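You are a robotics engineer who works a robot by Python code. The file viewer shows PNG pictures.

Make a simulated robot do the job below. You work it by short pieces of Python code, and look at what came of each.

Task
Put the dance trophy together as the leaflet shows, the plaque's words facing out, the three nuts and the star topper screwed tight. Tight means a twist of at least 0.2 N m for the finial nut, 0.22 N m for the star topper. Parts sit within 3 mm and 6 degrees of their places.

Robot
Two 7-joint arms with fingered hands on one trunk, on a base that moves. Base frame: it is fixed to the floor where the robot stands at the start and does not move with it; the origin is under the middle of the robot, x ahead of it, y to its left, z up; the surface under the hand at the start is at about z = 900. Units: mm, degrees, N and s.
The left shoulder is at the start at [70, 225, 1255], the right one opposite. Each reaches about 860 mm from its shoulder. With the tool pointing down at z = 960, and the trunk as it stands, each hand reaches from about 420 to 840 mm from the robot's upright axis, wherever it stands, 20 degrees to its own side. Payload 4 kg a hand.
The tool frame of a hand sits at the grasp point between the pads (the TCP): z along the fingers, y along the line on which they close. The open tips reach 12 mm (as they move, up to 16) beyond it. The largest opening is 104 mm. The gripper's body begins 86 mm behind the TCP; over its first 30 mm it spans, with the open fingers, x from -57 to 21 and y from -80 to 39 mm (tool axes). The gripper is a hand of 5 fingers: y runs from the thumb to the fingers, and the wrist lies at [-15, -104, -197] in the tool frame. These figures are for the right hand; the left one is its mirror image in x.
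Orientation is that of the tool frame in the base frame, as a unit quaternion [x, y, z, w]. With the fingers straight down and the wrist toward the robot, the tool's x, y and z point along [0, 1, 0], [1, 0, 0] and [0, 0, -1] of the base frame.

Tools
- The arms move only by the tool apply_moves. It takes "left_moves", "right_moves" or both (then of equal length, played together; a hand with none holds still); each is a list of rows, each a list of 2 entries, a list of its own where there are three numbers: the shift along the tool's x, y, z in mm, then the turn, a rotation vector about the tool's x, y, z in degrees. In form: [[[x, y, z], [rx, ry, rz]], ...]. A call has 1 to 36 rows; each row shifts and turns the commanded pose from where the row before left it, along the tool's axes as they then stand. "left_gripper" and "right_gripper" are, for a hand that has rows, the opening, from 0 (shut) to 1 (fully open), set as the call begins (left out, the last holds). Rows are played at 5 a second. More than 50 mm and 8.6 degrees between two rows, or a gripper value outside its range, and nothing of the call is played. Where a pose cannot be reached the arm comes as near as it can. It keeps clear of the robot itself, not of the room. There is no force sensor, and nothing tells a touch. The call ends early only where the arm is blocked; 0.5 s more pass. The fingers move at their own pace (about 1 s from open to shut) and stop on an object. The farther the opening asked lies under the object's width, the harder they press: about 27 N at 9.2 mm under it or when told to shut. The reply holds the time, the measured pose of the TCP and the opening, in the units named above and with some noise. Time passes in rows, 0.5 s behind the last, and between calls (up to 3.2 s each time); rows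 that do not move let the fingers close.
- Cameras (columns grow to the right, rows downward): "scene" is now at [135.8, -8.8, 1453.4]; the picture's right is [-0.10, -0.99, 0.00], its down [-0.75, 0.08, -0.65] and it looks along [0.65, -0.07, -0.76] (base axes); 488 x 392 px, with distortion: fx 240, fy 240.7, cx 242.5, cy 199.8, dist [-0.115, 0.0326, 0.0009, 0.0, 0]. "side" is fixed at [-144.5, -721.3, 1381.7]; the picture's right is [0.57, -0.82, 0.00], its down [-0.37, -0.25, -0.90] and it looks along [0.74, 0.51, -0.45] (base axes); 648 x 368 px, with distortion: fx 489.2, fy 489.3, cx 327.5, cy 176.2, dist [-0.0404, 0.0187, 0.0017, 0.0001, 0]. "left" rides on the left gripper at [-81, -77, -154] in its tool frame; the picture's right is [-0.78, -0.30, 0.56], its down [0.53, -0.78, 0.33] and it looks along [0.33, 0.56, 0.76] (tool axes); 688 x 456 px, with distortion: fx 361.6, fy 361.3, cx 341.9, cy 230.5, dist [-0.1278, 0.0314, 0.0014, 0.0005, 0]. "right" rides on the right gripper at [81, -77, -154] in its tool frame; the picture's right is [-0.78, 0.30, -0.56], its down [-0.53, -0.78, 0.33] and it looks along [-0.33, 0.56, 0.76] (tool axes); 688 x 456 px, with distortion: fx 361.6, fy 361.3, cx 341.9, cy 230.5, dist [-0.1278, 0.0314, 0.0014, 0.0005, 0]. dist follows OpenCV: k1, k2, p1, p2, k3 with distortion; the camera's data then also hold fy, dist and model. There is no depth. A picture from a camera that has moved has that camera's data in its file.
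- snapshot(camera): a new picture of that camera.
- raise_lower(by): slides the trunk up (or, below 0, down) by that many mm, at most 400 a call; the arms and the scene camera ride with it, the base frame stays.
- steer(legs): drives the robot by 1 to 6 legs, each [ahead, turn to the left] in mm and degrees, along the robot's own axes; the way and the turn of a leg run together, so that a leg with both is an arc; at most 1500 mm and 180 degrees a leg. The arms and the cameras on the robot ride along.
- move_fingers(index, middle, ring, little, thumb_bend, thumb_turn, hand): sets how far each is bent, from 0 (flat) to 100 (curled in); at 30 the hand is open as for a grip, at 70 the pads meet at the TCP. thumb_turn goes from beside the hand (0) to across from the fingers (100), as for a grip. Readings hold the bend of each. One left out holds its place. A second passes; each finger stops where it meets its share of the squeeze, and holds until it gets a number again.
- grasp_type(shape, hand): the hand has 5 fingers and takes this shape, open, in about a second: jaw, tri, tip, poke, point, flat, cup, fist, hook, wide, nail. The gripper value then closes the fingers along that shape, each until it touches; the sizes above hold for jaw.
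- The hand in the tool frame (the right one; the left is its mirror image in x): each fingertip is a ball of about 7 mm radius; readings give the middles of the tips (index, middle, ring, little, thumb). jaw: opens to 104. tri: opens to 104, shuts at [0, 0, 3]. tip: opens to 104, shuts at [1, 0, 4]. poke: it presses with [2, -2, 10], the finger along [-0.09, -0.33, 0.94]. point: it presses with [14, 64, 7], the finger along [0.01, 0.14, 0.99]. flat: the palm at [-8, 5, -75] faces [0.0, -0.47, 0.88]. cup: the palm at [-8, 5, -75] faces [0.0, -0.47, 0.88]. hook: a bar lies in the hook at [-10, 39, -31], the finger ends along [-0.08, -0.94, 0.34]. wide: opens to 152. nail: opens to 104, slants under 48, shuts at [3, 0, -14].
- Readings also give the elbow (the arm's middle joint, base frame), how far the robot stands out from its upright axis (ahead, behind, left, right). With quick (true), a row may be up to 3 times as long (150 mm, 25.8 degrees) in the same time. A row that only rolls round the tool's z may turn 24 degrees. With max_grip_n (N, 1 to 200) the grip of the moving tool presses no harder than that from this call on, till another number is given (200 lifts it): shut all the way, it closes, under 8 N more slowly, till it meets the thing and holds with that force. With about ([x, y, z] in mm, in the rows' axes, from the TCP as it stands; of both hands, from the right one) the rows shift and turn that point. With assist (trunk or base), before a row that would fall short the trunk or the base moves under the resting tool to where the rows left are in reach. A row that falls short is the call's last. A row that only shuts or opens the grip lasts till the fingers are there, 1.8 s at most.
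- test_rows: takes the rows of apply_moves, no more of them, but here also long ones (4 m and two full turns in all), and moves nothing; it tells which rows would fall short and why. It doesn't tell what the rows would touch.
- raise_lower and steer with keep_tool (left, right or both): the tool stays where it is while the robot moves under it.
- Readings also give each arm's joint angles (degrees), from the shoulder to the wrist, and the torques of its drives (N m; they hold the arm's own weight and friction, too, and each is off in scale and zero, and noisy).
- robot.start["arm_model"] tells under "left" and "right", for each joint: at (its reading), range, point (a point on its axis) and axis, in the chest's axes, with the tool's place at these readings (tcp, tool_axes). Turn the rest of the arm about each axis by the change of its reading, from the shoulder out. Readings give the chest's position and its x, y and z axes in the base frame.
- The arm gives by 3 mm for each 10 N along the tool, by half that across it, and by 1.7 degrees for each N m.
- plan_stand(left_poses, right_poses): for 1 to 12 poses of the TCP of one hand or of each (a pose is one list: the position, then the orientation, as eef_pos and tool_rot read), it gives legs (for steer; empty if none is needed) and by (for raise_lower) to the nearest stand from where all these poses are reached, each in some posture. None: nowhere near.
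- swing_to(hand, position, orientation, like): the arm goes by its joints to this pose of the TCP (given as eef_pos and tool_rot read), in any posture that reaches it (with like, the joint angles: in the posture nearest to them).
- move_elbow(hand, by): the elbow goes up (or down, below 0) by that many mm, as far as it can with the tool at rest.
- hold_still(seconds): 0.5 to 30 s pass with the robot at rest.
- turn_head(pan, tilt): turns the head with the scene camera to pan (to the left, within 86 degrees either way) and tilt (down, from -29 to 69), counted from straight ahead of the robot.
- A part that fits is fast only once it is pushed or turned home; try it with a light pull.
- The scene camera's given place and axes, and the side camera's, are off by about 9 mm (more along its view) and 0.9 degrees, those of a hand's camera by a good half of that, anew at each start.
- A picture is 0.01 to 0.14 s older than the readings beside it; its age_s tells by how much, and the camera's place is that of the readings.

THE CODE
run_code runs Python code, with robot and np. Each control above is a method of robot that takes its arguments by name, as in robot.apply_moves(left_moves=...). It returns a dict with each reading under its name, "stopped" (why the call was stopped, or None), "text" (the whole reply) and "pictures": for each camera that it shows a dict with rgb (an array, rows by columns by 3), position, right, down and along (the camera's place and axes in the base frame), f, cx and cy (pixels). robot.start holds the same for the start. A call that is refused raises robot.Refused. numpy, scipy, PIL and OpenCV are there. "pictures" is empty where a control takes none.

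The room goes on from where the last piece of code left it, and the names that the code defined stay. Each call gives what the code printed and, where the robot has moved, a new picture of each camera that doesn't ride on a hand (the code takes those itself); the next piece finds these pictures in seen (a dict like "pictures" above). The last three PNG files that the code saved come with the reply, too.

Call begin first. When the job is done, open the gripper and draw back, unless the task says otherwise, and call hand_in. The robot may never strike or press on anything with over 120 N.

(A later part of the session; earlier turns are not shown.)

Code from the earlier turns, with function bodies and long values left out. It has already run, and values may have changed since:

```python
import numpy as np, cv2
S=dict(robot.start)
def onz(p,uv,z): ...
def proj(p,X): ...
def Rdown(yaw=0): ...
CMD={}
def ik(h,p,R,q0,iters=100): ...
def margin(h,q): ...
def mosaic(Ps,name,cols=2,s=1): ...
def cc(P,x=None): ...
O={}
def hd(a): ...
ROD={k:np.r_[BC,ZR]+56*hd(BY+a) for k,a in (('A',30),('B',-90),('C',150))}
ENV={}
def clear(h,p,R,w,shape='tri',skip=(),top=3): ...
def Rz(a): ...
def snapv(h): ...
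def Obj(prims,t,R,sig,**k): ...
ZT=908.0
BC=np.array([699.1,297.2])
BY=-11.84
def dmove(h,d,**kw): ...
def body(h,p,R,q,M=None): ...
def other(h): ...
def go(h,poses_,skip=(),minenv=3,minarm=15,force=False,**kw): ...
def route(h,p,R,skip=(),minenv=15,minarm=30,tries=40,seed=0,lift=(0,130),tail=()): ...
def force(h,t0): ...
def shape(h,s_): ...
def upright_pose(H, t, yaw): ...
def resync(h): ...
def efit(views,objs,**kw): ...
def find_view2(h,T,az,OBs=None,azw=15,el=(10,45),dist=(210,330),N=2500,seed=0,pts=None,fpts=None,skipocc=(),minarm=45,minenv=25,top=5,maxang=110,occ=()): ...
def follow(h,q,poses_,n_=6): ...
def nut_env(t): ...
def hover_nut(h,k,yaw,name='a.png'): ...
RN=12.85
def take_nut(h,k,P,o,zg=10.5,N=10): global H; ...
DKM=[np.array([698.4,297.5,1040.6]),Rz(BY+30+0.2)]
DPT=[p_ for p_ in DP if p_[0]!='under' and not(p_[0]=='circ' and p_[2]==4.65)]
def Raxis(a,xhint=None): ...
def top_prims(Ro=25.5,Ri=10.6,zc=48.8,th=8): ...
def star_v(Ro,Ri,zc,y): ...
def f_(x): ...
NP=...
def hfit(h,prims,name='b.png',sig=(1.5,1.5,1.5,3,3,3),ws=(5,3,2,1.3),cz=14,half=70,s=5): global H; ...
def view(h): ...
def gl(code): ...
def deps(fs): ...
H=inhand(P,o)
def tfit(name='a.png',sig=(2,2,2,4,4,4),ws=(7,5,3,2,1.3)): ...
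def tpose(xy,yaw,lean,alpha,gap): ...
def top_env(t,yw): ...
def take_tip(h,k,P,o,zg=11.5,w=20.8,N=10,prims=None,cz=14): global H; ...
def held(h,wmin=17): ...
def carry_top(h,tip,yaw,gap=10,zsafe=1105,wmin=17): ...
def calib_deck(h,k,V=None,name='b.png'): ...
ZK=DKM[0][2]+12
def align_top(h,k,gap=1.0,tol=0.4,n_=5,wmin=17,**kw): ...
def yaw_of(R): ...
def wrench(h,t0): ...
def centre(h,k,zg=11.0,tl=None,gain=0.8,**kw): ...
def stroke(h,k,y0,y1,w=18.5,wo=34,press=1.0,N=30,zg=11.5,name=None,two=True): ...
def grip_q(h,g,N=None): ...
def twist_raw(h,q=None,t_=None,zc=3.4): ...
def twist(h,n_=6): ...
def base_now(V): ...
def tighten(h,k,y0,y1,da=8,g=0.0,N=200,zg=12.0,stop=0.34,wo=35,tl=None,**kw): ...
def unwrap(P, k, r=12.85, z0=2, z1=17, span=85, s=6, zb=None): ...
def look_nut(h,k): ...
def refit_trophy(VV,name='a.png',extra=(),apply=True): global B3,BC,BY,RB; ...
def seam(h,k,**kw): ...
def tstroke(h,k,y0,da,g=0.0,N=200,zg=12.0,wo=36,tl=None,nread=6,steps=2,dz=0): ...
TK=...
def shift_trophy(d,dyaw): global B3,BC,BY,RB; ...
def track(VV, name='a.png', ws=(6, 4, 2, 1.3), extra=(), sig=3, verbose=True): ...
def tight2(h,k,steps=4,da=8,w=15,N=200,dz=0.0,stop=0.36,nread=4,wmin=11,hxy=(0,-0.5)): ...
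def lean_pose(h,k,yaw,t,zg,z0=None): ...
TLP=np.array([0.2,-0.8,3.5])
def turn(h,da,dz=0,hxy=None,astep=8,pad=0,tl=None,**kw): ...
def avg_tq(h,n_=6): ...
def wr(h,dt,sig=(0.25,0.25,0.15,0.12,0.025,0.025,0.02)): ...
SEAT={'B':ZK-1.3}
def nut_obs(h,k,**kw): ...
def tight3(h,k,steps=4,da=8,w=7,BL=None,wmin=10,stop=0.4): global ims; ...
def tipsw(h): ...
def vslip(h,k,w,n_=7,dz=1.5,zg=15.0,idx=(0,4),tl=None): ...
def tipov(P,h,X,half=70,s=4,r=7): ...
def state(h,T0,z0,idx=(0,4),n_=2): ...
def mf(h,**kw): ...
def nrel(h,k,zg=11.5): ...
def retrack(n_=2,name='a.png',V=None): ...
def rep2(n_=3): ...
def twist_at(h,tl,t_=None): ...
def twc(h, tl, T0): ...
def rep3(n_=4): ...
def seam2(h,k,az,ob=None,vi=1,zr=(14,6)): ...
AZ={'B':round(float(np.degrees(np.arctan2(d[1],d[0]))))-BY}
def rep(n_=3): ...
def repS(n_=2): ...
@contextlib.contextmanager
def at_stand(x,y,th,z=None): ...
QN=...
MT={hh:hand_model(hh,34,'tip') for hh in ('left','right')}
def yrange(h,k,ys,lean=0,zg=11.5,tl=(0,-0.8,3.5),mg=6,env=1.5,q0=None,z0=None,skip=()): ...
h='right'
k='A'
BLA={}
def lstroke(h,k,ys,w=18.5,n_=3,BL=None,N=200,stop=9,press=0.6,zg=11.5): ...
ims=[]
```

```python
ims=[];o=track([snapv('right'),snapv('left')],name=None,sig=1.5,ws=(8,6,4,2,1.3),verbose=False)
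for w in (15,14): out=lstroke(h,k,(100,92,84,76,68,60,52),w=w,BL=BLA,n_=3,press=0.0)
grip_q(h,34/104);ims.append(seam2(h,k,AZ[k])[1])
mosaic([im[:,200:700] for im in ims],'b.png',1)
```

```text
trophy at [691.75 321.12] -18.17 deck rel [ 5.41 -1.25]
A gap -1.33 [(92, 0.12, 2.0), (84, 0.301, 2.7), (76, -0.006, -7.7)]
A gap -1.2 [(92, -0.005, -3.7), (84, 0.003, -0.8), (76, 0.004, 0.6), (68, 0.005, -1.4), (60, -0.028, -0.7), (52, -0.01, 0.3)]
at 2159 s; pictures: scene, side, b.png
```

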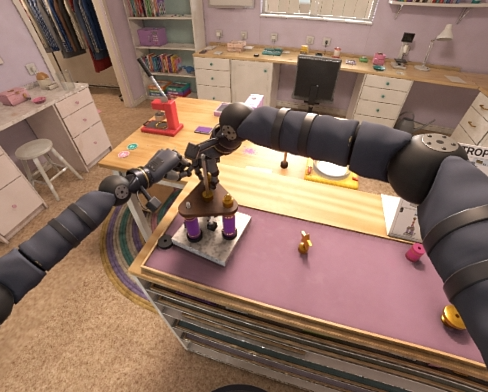

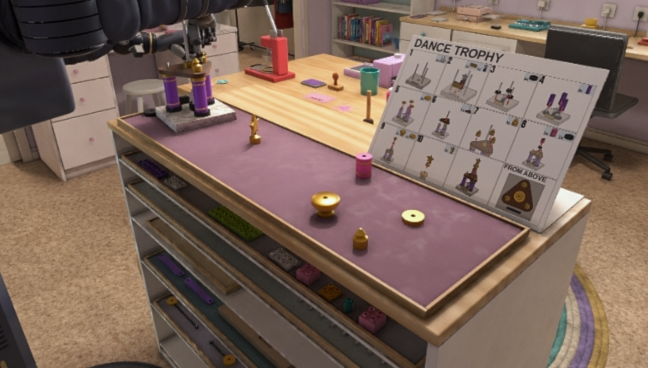

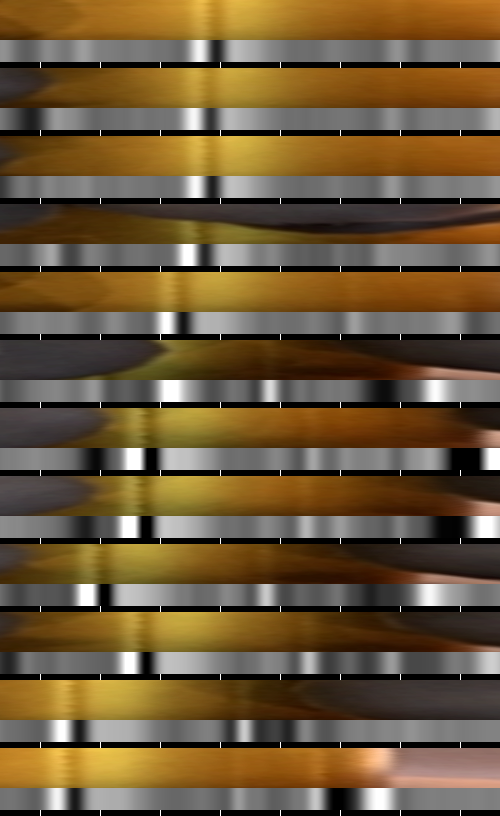

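```python
grip_q(h,44/104);resync(h);dmove(h,[0,0,45],step=10,pad=1);turn(h,78-yaw_of(CMD[h][1]));resync(h);resync('left')
PR=snapv('right');PL=snapv('left');mosaic([PR,PL],'a.png',2,s=1.4)
```

```text
right at [ 747.4  334.3 1111.4] err [ 1.08  0.75 -0.9 ] [0.16 0.03 0.01] w 40.1 t 2165.9
at 2167 s; pictures: scene, side, a.png
```

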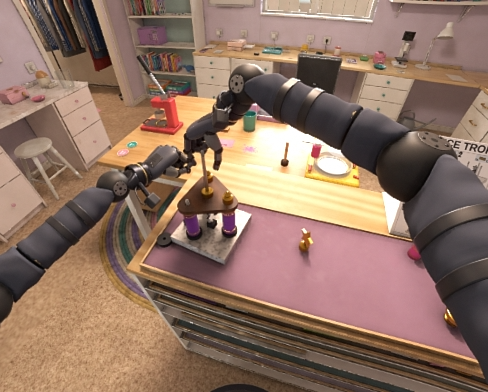

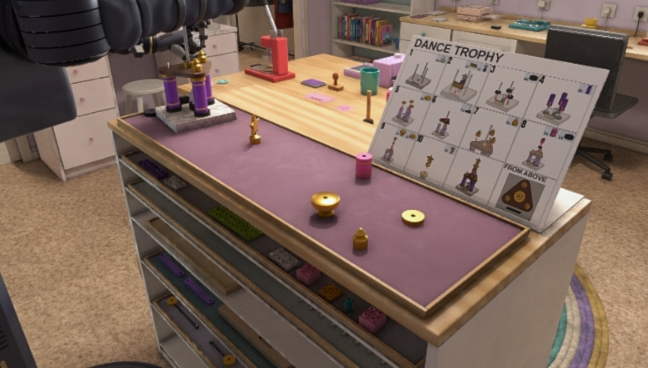

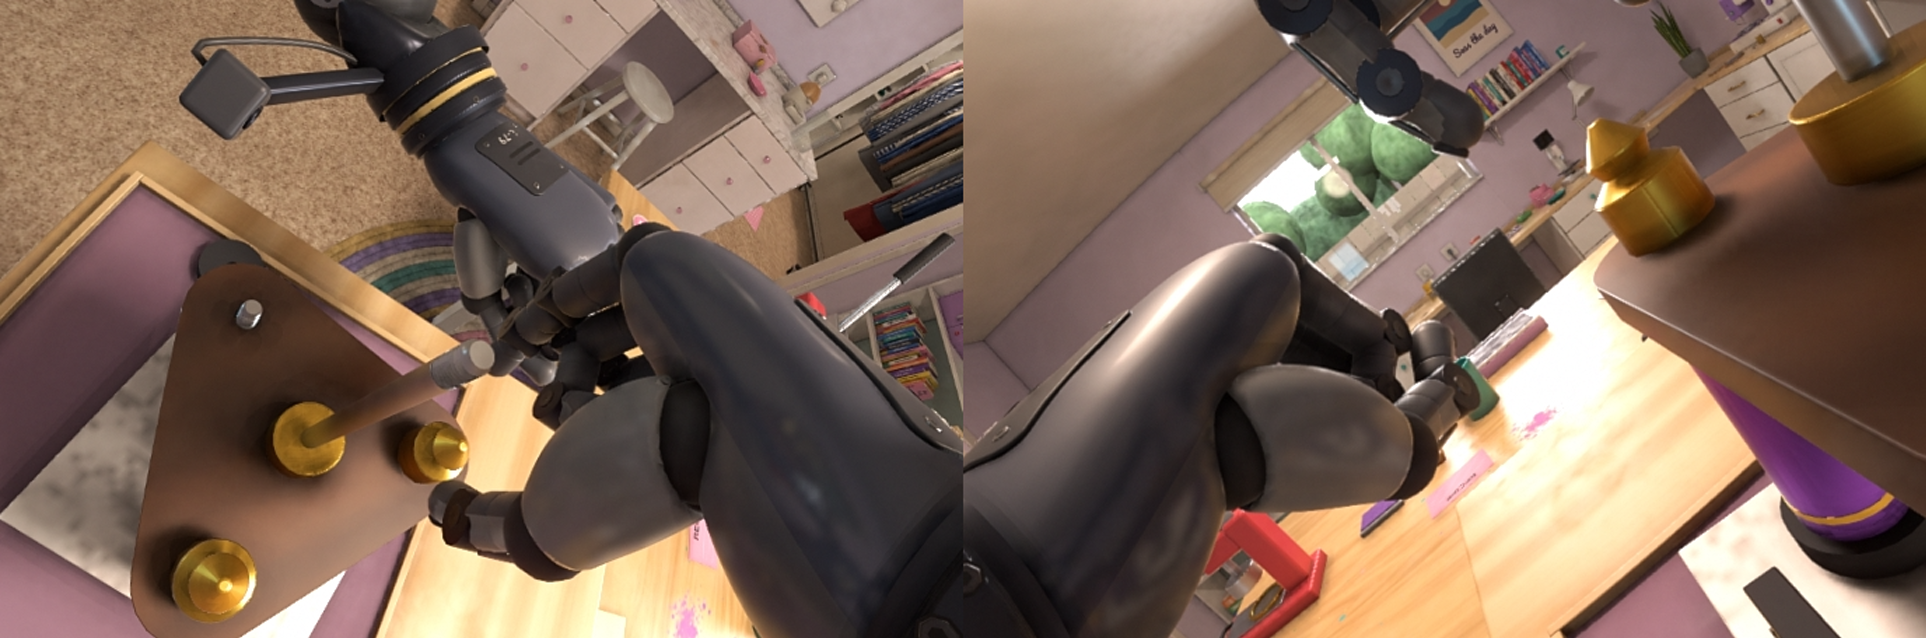

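```python
def relocal(P,uvs):
    Q=cc(P);src_=[];dst=[]
    for kk,uv in uvs.items():
        z=ZK-1.3+35.4 if 'n'+kk in ENV else 1068;src_.append(ROD[kk][:2]);dst.append(onz(Q,uv,z)[:2])
    src_=np.array(src_);dst=np.array(dst);a_=src_-src_.mean(0);b_=dst-dst.mean(0);ang=np.degrees(np.arctan2((a_[:,0]*b_[:,1]-a_[:,1]*b_[:,0]).sum(),(a_*b_).sum()))
    R2=Rz(ang)[:2,:2];d=dst.mean(0)-(R2@(src_.mean(0)-BC)+BC);print(d,ang,np.linalg.norm(b_,axis=1));shift_trophy(d,ang)
    DKM[0]=np.r_[BC,1041.06];DKM[1]=Rz(BY+DYAW);ROD['D']=np.r_[BC,1041.06+141.7]
DYAW=np.degrees(np.arctan2(DKM[1][1,0],DKM[1][0,0]))-BY;print(DYAW,ROD,BC)
DYAW=round(DYAW/30)*30
relocal(PR,{'A':(461/1.4,446/1.4),'B':(225/1.4,587/1.4),'C':(251/1.4,308/1.4)})
o=track([PR,PL],name='a.png',sig=2,ws=(8,6,4,2,1.3))
```

```text
29.642108356993223 {'A': array([ 746.56,  332.6 , 1068.  ]), 'B': array([ 674.29,  267.91, 1068.  ]), 'C': array([ 654.4 ,  362.84, 1068.  ]), 'D': array([ 697.16,  319.86, 1182.76])} [691.75 321.12]
[ 8.94 -0.86] -1.46247850935901 [55.61 55.77 56.25]
cams [[-0.35, -0.36, -0.71], [0.42, 0.28, 0.75]]
base t [700.4  320.31 933.71] d [-0.29  0.05  0.11 -0.   -0.   -0.38] sd [0.41 0.41 0.07 0.   0.   0.04] inl [(0, 265, 320), (1, 87, 113)]
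deck t [ 700.27  321.08 1040.95] d [-0.42  0.82 -0.11  0.    0.   -0.51] sd [0.41 0.41 0.07 0.   0.   0.04] inl [(0, 262, 296), (1, 128, 153)]
trophy at [700.4  320.31] -20.01 deck rel [-0.13  0.77]
at 2167 s; pictures: a.png
```

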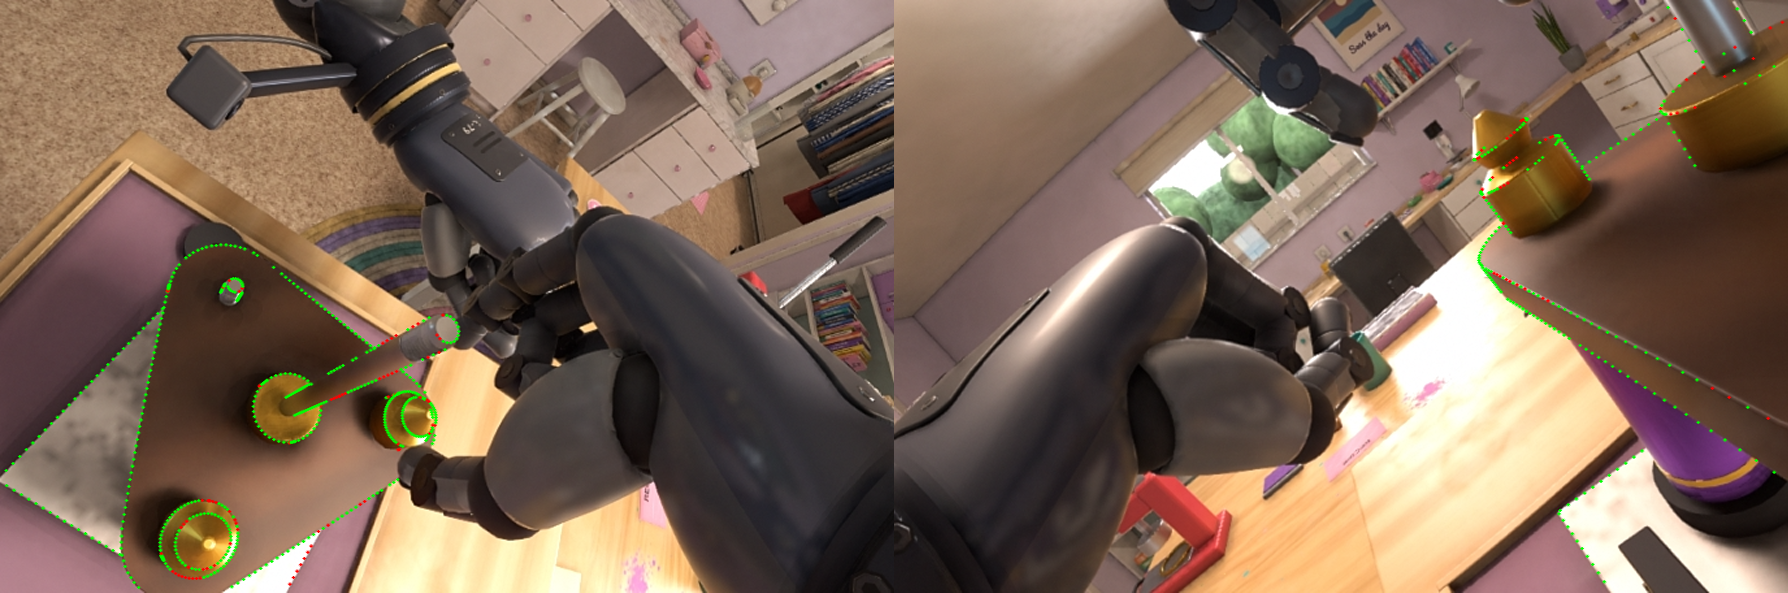

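```python
def track2(V,name=None,sig=2,ws=(8,5,3,2,1.3),verbose=True):
    pr=list(DPT)
    for kk in 'ABC':
        if 'n'+kk in ENV:
            c_=DKM[1].T@(ROD[kk]-DKM[0]);z=ZK-1.3-DKM[0][2]
            pr+=[('sil',c_[:2],RN,z+2,z+16.8),('circ',(c_[0],c_[1],z+17.3),RN,'top'),('circ',(c_[0],c_[1],z+26.3),8.8,'top')]
    o=efit(V,[Obj(pr,DKM[0],DKM[1],[sig,sig,0.1,0,0,sig*0.7],self=['deck','rodD','nA','nB','nC'],name='deck',step=1.8)],ws=ws,name=name,s=1.3,camsig=(0.7,0.05),verbose=False)[0]
    dy=o['d'][5];R2=Rz(dy)[:2,:2];d=o['t'][:2]-(R2@(DKM[0][:2]-BC)+BC);shift_trophy(d,dy)
    if verbose: print('moved',np.round(d,1),round(dy,2),'now',np.round(BC,1),round(BY,1))
    return o
R=Rdown(90);p=np.r_[ROD[k][:2],ZK-1.3+11.5]-R@TLP;grip_q(h,36/104);go(h,[(p+[0,0,35],R),(p,R)],pad=1,step=12,minenv=1)
track2([snapv('right'),snapv('left')],name='a.png');ims=[seam2(h,k,AZ[k])[1]];mosaic([im[:,200:700] for im in ims],'b.png',1)
```

```text
path (2.5, 'nA') 34 right at [ 754.5  331.1 1064.2] err [-1.25  0.28 -2.56] [-0.   -0.11 -0.11] w 36.0 t 2169.5
moved [0.3 0.2] 0.04 now [700.7 320.5] -20.0
at 2170 s; pictures: scene, side, a.png, b.png
```

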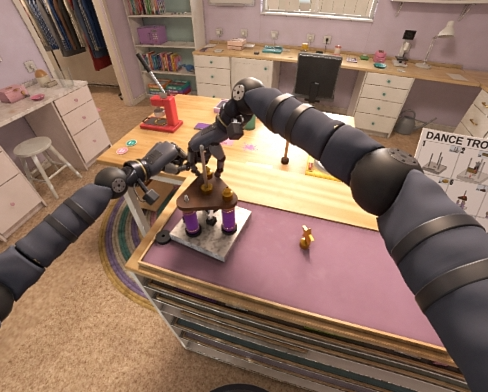

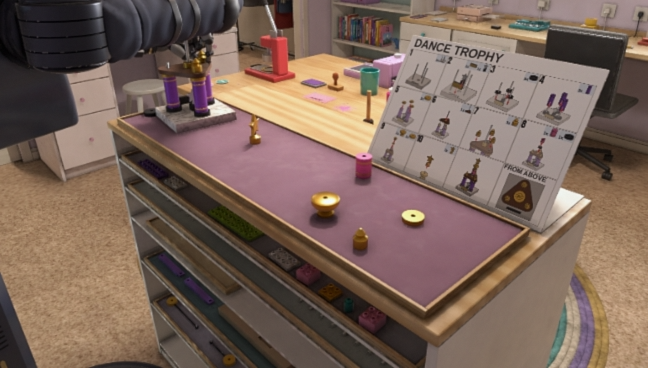

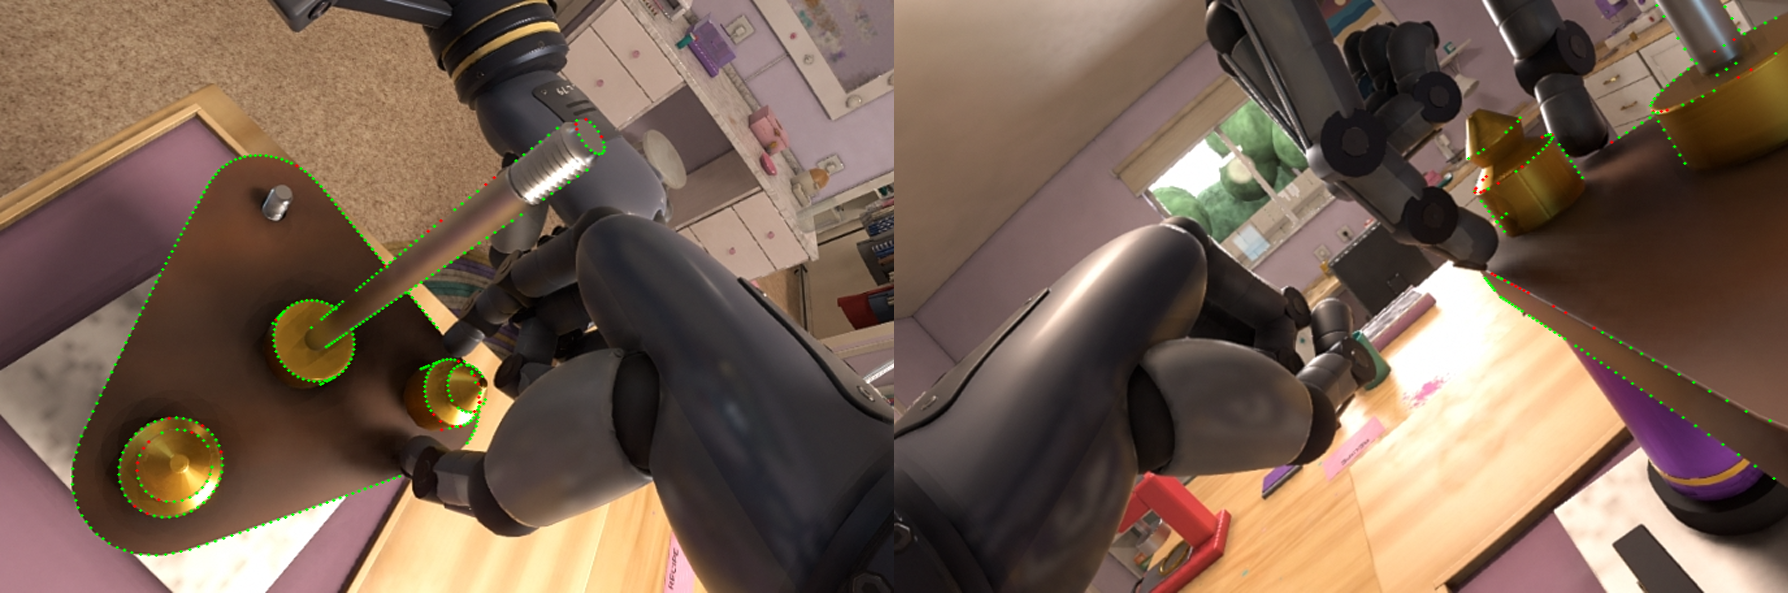

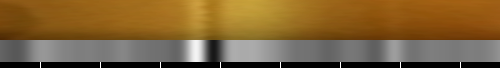

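```python
def lstroke(h,k,ys,w=15,n_=3,BL=None,N=200,stop=9,zg=11.5,lat=5.5):
    grip_q(h,34/104);turn(h,ys[0]-yaw_of(CMD[h][1]));track2([snapv(h),snapv(other(h))],sig=1.5,verbose=False);ob,e_=centre(h,k,zg)
    for j in range(2):
        if np.linalg.norm(e_)>0.9: ob,e_=centre(h,k,zg)
    ims.append(seam2(h,k,AZ[k],ob)[1]);grip_q(h,w/104,N);out=[];yb=sorted(BL)
    for y in ys[1:]:
        turn(h,y-yaw_of(CMD[h][1]));a=np.interp(y,yb,[BL[u] for u in yb])-twist(h,n_)[0];ft=S[h+'_fingertips']
        ob,im=seam2(h,k,AZ[k]);ims.append(im);r_=ob['P']['TR'].T@ob['rel'];off=(ft[0][0]+ft[4][0])/2-r_[0];out.append((y,round(float(a),2),round(ft[0][0]-ft[4][0],1),round(float(off),1)))
        if a>stop or abs(off)>lat/2: break
        if abs(off)>0.8: dmove(h,-0.7*off*ob['P']['TR'][:,0],verbose=False)
    print(k,np.round(BC,1),out);return out
ims=[]
for ys in ((100,92,84,76,68),(85,77,69,61,53),(93,85,77,69,61)): lstroke(h,k,ys,w=14.5,BL=BLA)
grip_q(h,34/104);ims.append(seam2(h,k,AZ[k])[1]);mosaic([im[:,200:700] for im in ims],'b.png',1)
```

```text
A [700.2 320.8] [(92, 0.1, 0.4, -0.2), (84, 0.16, -1.9, -3.7)]
A [700.  320.4] [(77, 0.0, 2.0, -1.7), (69, 0.15, 2.1, -4.7)]
A [700.4 320.4] [(85, 0.09, 3.5, 0.6), (77, 0.14, -0.8, -4.2)]
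at 2196 s; pictures: scene, side, b.png
```

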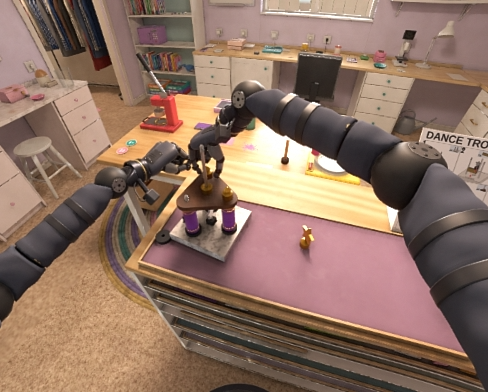

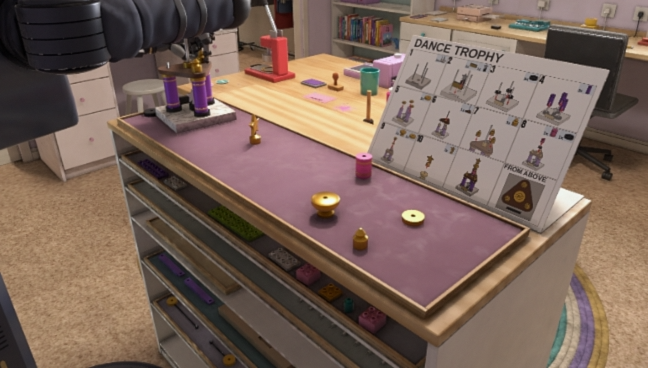

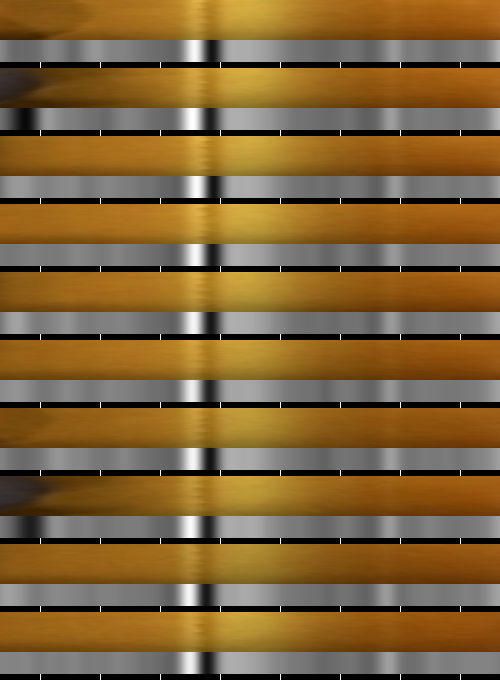

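```python
grip_q(h,36/104);resync(h);dmove(h,[0,0,55],step=15,pad=1);resync(h)
P,o=hover_nut(h,'n2',0);print(o['t'],o['sd'][:3])
R=CMD[h][1];print(clear(h,np.r_[O['n2'][:2],ZT+11.5]-R@TLP,R,36,skip=('n2',)),O['n2'][:2]@hd(-11.5)[:2])
```

```text
right at [ 757.5  330.1 1121.4] err [ 1.48 -0.76 -0.06] [ 0.03 -0.18  0.02] w 37.3 t 2199.2
path (19.9, 'rodD') 50 right at [ 427.  -384.  1060.4] err [-0.76  1.62  0.4 ] [ 0.08 -0.08  0.16] w 37.4 t 2205.6
path (22.0, 'n2') 330 right at [ 427.3 -387.1  968.6] err [-0.46 -1.48 -1.4 ] [-0.16  0.   -0.16] w 37.4 t 2207.1
cams [[0.02, -0.05, 0.02]]
n2 t [ 426.87 -383.74  907.99] d [-0.9   1.88 -0.01  0.   -0.    0.  ] sd [0.55 0.55 0.29 0.   0.   0.  ] inl [(0, 68, 98)]
[ 426.87 -383.74  907.99] [0.55 0.55 0.29]
[('mat', 3.5), ('table', 11.5), ('g3', 61.0)] 494.8047412870342
at 2207 s; pictures: scene, side, a.png
```

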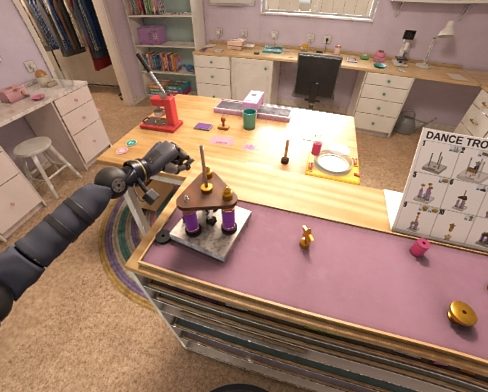

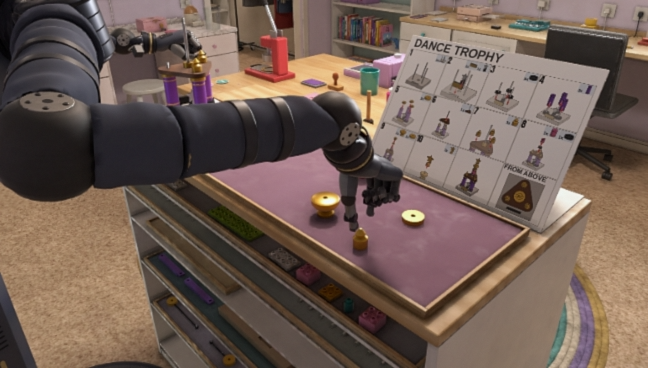

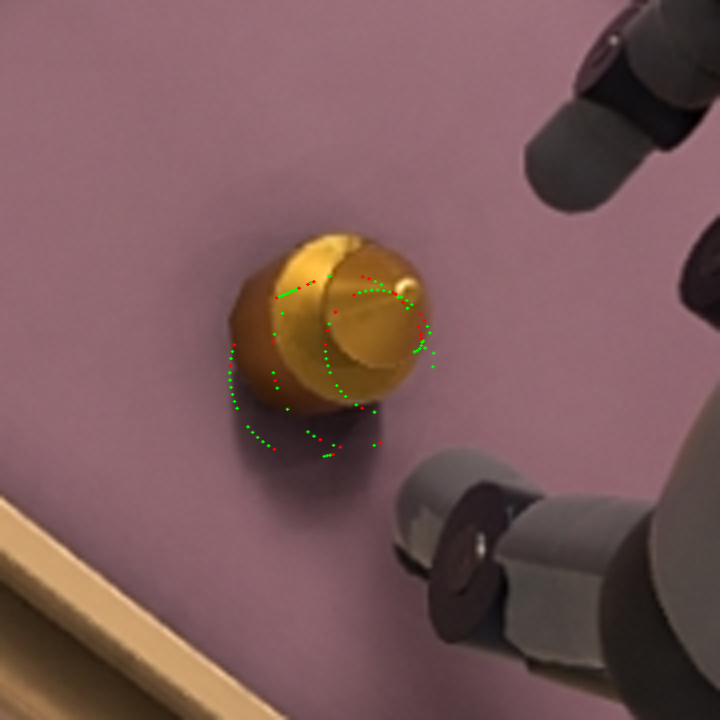

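```python
Q=cc(P);c0=np.round(proj(Q,np.r_[427.77,-385.62,ZT+17])[0]);uv=c0-90+(np.array([405,288])+.5)/4-.5
t=np.r_[onz(Q,uv,ZT+35.4)[:2],ZT];print(t)
o=efit([P],[Obj(NP,t,np.eye(3),[3,3,0.3,0,0,0],self=['n2'],name='n2',step=1)],ws=(6,4,2,1.3),name='a.png',s=4,crop=(t+[0,0,17],90))[0]
O['n2']=np.r_[o['t'][:2],ZT+35];ENV['n2']=nut_env(np.r_[o['t'][:2],ZT])
```

```text
[ 433.07 -379.91  908.  ]
cams [[0.01, 0.03, 0.38]]
n2 t [ 432.77 -381.14  907.86] d [-0.3  -1.23 -0.14  0.   -0.    0.  ] sd [0.54 0.54 0.28 0.   0.   0.  ] inl [(0, 155, 181)]
at 2207 s; pictures: a.png
```

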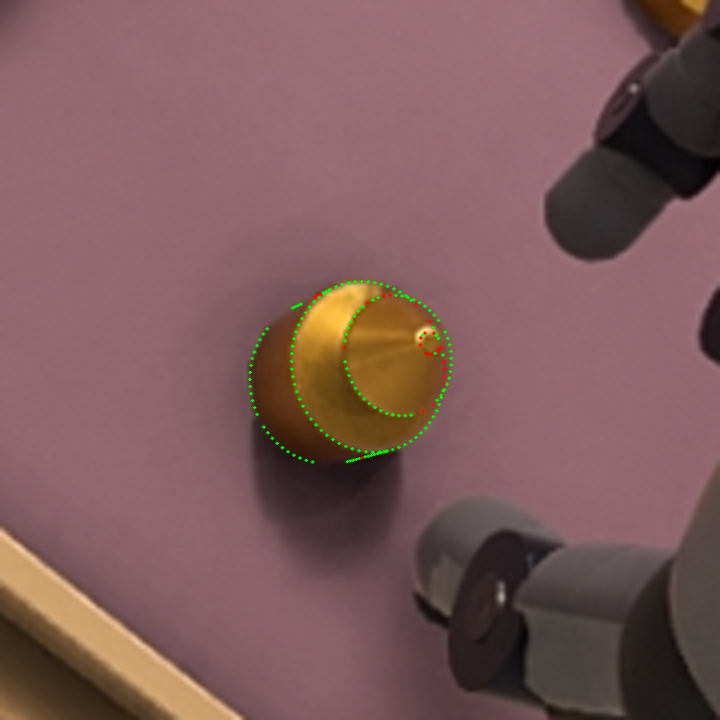

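```python
o=take_tip(h,'n2',P,o)
HO=np.array([565.,165,ZT])
print([ (y,ik('left',HO+[0,0,15],Rdown(y),QN['left'])[1],margin('left',ik('left',HO+[0,0,15],Rdown(y),QN['left'])[0]).min().round(),clear('left',HO+[0,0,15],Rdown(y),36)) for y in (-60,-40,-20,0)])
```

```text
shift [  6.08   5.76 -40.52]
right at [ 433.4 -381.6  928.6] err [-0.44 -1.74 -0.88] [-0.16  0.   -0.16] w 37.4 t 2208.5
part - tips (tool) [-0.66 -0.21  6.65]
part - tips (tool) [-0.69 -0.5   0.7 ]
part - tips (tool) [ 0.64  0.31 -0.67]
part - tips (tool) [ 0.9  -0.12  0.08]
right w 24.1 [1.2, 15.6, 3.1] [-7.7, -3.8, -53.0] [1.3, -18.4, 2.3] None
t 2213.8 grip pt [ 0.71 -0.54  5.29] axis [ 0.01  0.02 -1.  ] at [ 433.22 -379.95  915.21] w 23.8 [0.5, 18.3, 4.2] [-7.6, -4.2, -55.2] [0.5, -18.4, 3.5]
t 2215.9 grip pt [ 0.57 -0.49  5.51] axis [ 0.01  0.03 -1.  ] at [ 432.68 -381.8   913.43] w 22.6 [0.5, 18.3, 4.2] [-9.3, -4.6, -53.4] [-0.3, -18.5, 3.2]
[(-60, True, np.float64(30.0), [('mat', 3.5), ('table', 11.5), ('top', 72.6)]), (-40, True, np.float64(26.0), [('mat', 3.5), ('table', 11.5), ('base', 72.5)]), (-20, True, np.float64(26.0), [('mat', 3.5), ('table', 11.5), ('base', 65.3)]), (0, True, np.float64(27.0), [('mat', 3.5), ('table', 11.5), ('base', 62.4)])]
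at 2216 s; pictures: scene, side, a.png, b.png
```

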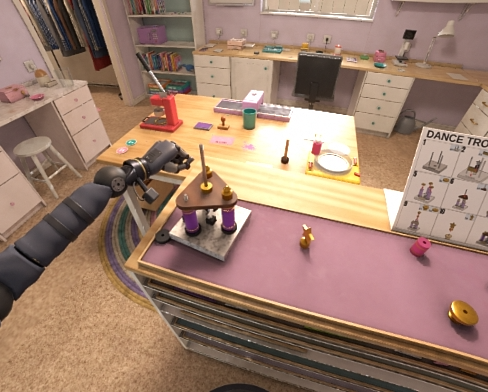

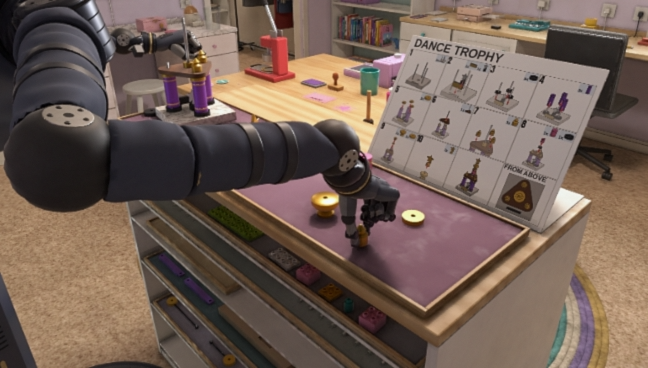

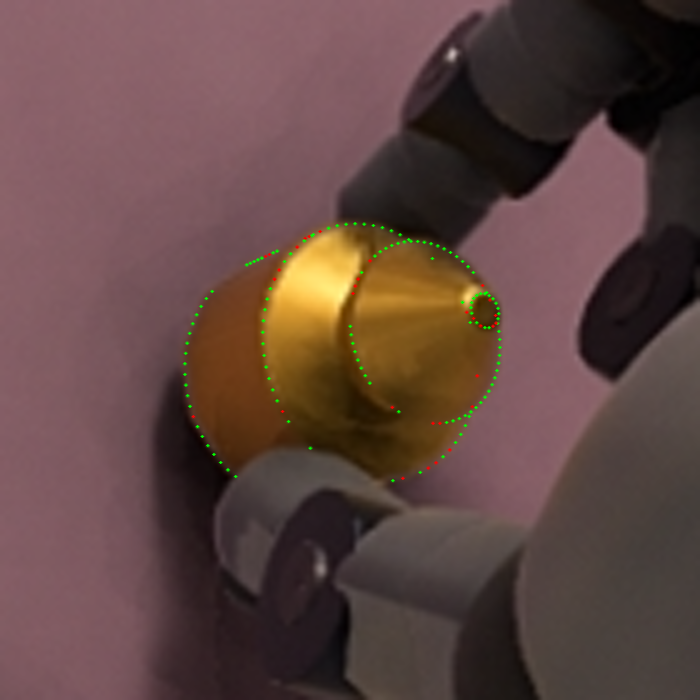

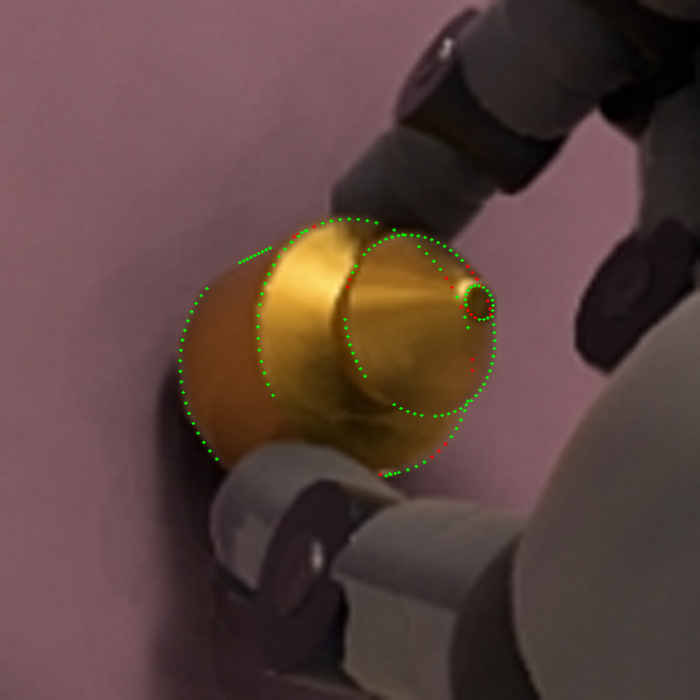

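```python
p0,R0_=CMD[h];go(h,[(np.r_[p0[:2],1010],R0_)],minenv=-3,step=12);held(h)
p,R=upright_pose(H,HO,35);go(h,route(h,p+[0,0,70],R,tail=[(p,R)],lift=(0,40),minenv=25),pad=1,step=18,astep=6);held(h);resync(h);go(h,[(p+[0,0,6],R)],step=10,pad=1,minenv=1)
o=hfit(h,NP,'a.png');T0=avg_tq(h,2)[0]
dmove(h,[0,0,ZT-0.7-o['t'][2]],step=2,pad=2);print(force(h,T0));o=hfit(h,NP,'b.png')
```

```text
path (38.2, 'mat') 330 right at [ 432.  -382.1 1009. ] err [-1.51 -1.59 -1.  ] [-0.16  0.   -0.16] w 21.9 t 2217.8
path (55.3, 'top') 220 right at [566.3 163.  991.1] err [ 0.66 -1.67 -2.71] [-0.14  0.14 -0.18] w 20.3 t 2225.8
path (10.3, 'mat') 224 right at [565.7 163.  927.1] err [ 0.06 -1.67 -2.71] [-0.14  0.14 -0.18] w 20.3 t 2227.6
t 2227.6 grip pt [-0.04 -0.76  6.74] axis [ 0.07  0.03 -1.  ] at [565.98 163.13 911.17] w 20.3 [-0.7, 17.6, 3.9] [-8.4, -3.7, -48.0] [0.1, -18.7, 3.1]
right at [564.8 163.9 924.3] err [-0.84 -0.77 -1.64] [-0.14  0.14 -0.18] w 20.3 t 2228.9
[-0.21 -0.05  0.73]
t 2228.9 grip pt [-0.16 -0.86  6.87] axis [ 0.08  0.04 -1.  ] at [564.66 163.58 906.96] w 20.3 [-0.7, 17.6, 3.9] [-8.4, -3.7, -48.0] [0.1, -18.7, 3.1]
at 2229 s; pictures: scene, side, a.png, b.png
```

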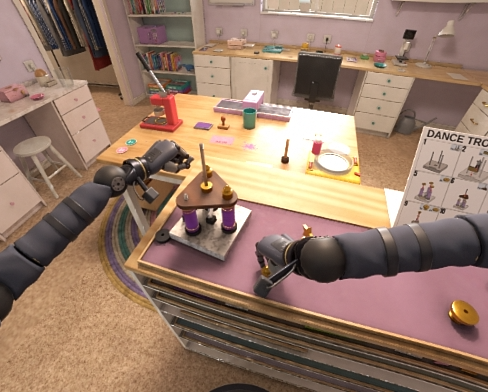

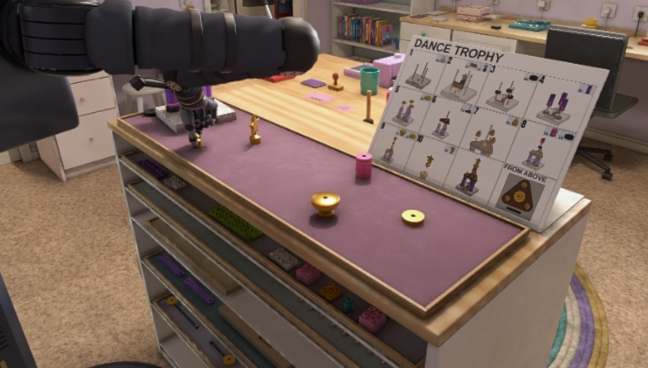

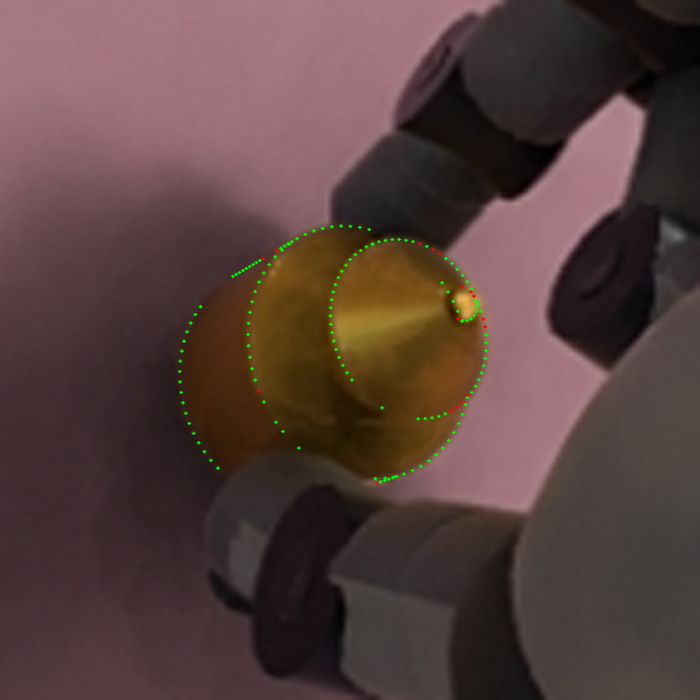

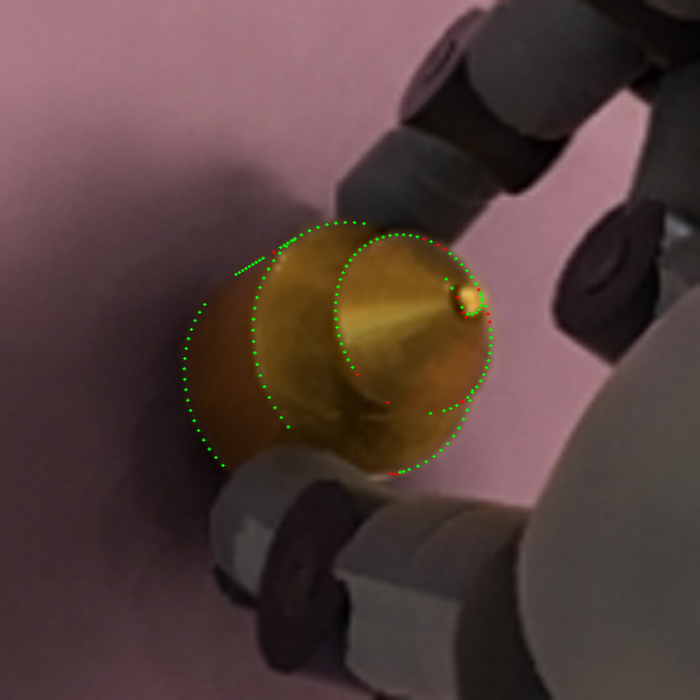

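```python
dmove(h,[0,0,-2],step=1,pad=2,verbose=False);print(force(h,T0));grip_q(h,26/104);grip_q(h,40/104);dmove(h,[0,0,50],step=10,pad=1)
P=snapv(h);t=np.r_[o['t'][:2],ZT];o=efit([P],[Obj(NP,t,np.eye(3),[3,3,0.3,0,0,0],self=['n2'],name='n2',step=1)],ws=(6,4,2,1.3),name='a.png',s=4,crop=(t+[0,0,17],90))[0]
O['n2']=np.r_[o['t'][:2],ZT+35];ENV['n2']=nut_env(np.r_[o['t'][:2],ZT])
k='C';OBs=[];q=QN['left']
for y in (10,-15,30,45,55):
    R=Rdown(y);p=np.r_[ROD[k][:2],ZK+12]-R@TLP;q1,ok=ik('left',p,R,q);print(y,ok,margin('left',q1).min(),clear('left',p,R,34,skip=('rodC',)));OBs.append(body('left',p,R,q1,MT['left']))
    if y==10: q=q1
print(robot.test_rows.__doc__ if False else '')
```

```text
[-0.17 -0.14 -0.63]
right at [565.4 164.7 973.1] err [-0.24  0.03 -0.84] [-0.14  0.14 -0.18] w 37.0 t 2233.8
cams [[-0.02, -0.02, 0.12]]
n2 t [565.32 164.44 907.96] d [ 0.66  0.85 -0.04 -0.   -0.    0.  ] sd [0.55 0.52 0.27 0.   0.   0.  ] inl [(0, 175, 193)]
10 True 24.883746610023437 [('deck', 4.5), ('gC', 17.4), ('rodD', 22.4)]
-15 True 25.612834452648258 [('deck', 4.5), ('rodD', 8.8), ('gC', 17.4)]
30 True 18.62928377121962 [('deck', 4.5), ('gC', 17.4), ('pC', 27.8)]
45 True 9.573019094128455 [('deck', 4.6), ('gC', 17.4), ('pC', 27.8)]
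55 True 4.193710645605549 [('deck', 4.7), ('gC', 17.4), ('pC', 27.8)]
at 2234 s; pictures: scene, side, a.png
```

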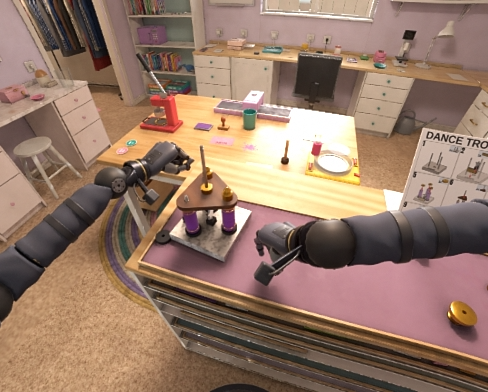

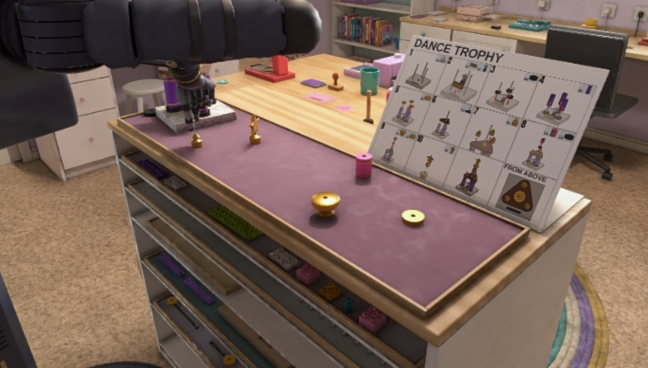

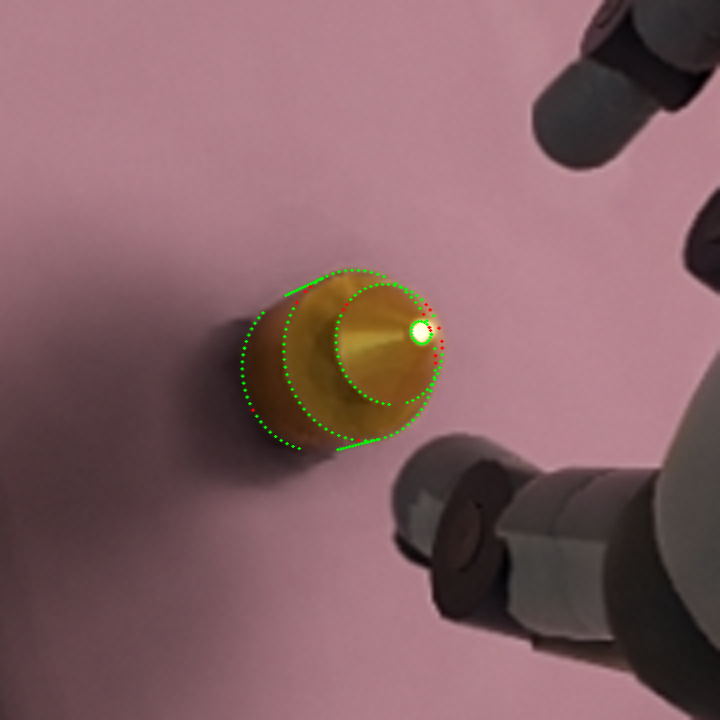

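```python
go('right',[(CMD['right'][0]+[0,0,90],CMD['right'][1]),(np.array([600.,-130,1090]),Rdown(20))],pad=1);shape('right','fist')
h='left';resync(h);p0,R0_=CMD[h];go(h,[(p0+[10,40,60],R0_)],pad=1);shape(h,'tip');grip_q(h,38/104,200)
R=Rdown(-30);rt=route(h,np.array([560.,420,1180]),Rdown(-10),minenv=25);go(h,rt,pad=1)
P,o=hover_nut(h,'n2',-30);print(o['t'])
```

```text
path (46.4, 'n2') 213 right at [ 600.2 -130.6 1089.2] err [ 0.2 -0.6 -0.8] [ 0.12 -0.23  0.11] w 37.1 t 2237.6
path (62.1, 'deck') 330 left at [ 831.8  447.1 1096. ] err [ 0.87 -0.03  0.21] [-0.02 -0.06 -0.09] w 96.0 t 2240.4
path (81.5, 'deck') 350 left at [ 561.3  418.  1180.4] err [ 1.3 -2.   0.4] [-0.24  0.1   0.02] w 39.4 t 2245.9
path (76.1, 'nB') 199 left at [ 566.9  163.9 1059.6] err [ 1.58 -0.54 -0.4 ] [0.04 0.16 0.26] w 39.4 t 2248.5
path (24.1, 'n2') 201 left at [566.3 164.3 970.2] err [ 0.98 -0.14  0.2 ] [ 0.06 -0.1  -0.1 ] w 39.4 t 2249.9
cams [[0.02, -0.01, 0.69]]
n2 t [564.45 164.81 907.75] d [-0.86  0.38 -0.25  0.   -0.   -0.  ] sd [0.55 0.52 0.28 0.   0.   0.  ] inl [(0, 167, 191)]
[564.45 164.81 907.75]
at 2250 s; pictures: scene, side, a.png
```

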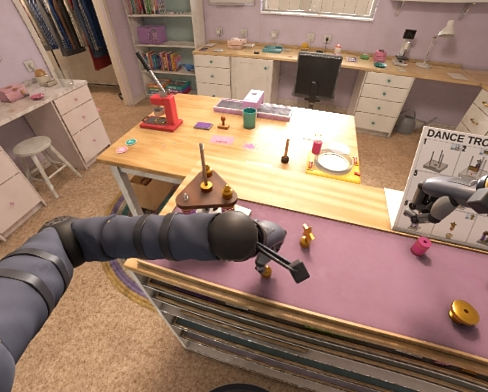

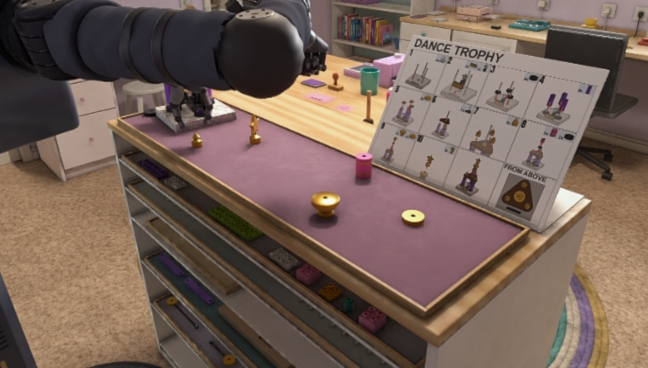

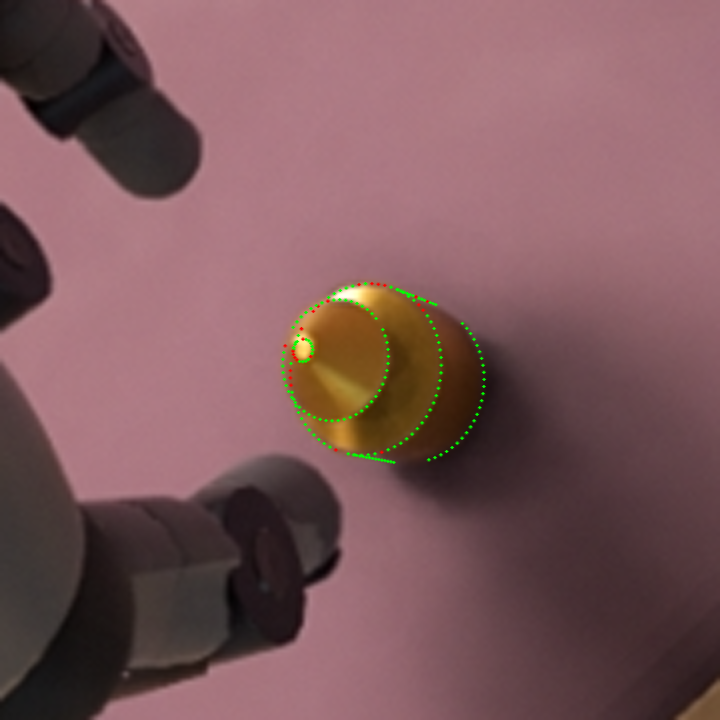

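```python
o=take_tip(h,'n2',P,o)
k='C';T=np.r_[ROD[k][:2],ZK+12];pts=np.array([T+[0,0,z]+hd(a)*10 for z in (-8,2,14) for a in (-130,-100,-170)])
OBs=OBs[:4]
vw=find_view2('right',T,-115,OBs=OBs,azw=20,el=(8,28),dist=(140,240),pts=pts,fpts=[np.r_[ROD['D'][:2],ZK+14],T+[0,0,45]],skipocc=('rodC',),minarm=25,minenv=20,N=5000)
```

```text
shift [ -0.28   0.19 -42.06]
left at [565.7 165.6 928.1] err [0.66 0.98 0.16] [ 0.21 -0.14  0.  ] w 39.4 t 2251.3
part - tips (tool) [-1.04  0.05  6.76]
part - tips (tool) [0.42 0.11 0.93]
left w 22.0 [-0.7, 16.9, 4.1] [8.5, -2.8, -53.9] [-0.2, -17.7, 2.3] None
t 2255.7 grip pt [2.44 0.43 5.71] axis [ 0.01  0.03 -1.  ] at [566.74 166.63 914.26] w 22.9 [0.1, 18.2, 4.3] [8.4, -3.1, -54.1] [0.3, -18.2, 2.8]
t 2257.8 grip pt [2.97 0.7  6.15] axis [ 0.01  0.02 -1.  ] at [567.24 166.76 912.76] w 22.9 [0.1, 18.2, 4.3] [9.5, -4.9, -54.0] [0.3, -18.2, 2.8]
[ 758.17  284.96 1110.47] {'D': 181, 'az': -120, 'el': 25, 'env': 21, 'arm': 26, 'mg': 44, 'occ': 0.0, 'ang': 60}
[ 769.88  275.88 1102.33] {'D': 194, 'az': -111, 'el': 27, 'env': 34, 'arm': 33, 'mg': 49, 'occ': 0.0, 'ang': 59}
[ 751.45  273.56 1109.14] {'D': 193, 'az': -120, 'el': 25, 'env': 28, 'arm': 26, 'mg': 41, 'occ': 0.0, 'ang': 58}
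[ 758.86  287.71 1082.61] {'D': 195, 'az': -110, 'el': 28, 'env': 25, 'arm': 41, 'mg': 50, 'occ': 0.0, 'ang': 53}
[ 744.83  258.44 1066.07] {'D': 205, 'az': -114, 'el': 28, 'env': 22, 'arm': 52, 'mg': 47, 'occ': 0.0, 'ang': 46}
at 2258 s; pictures: scene, side, a.png, b.png
```

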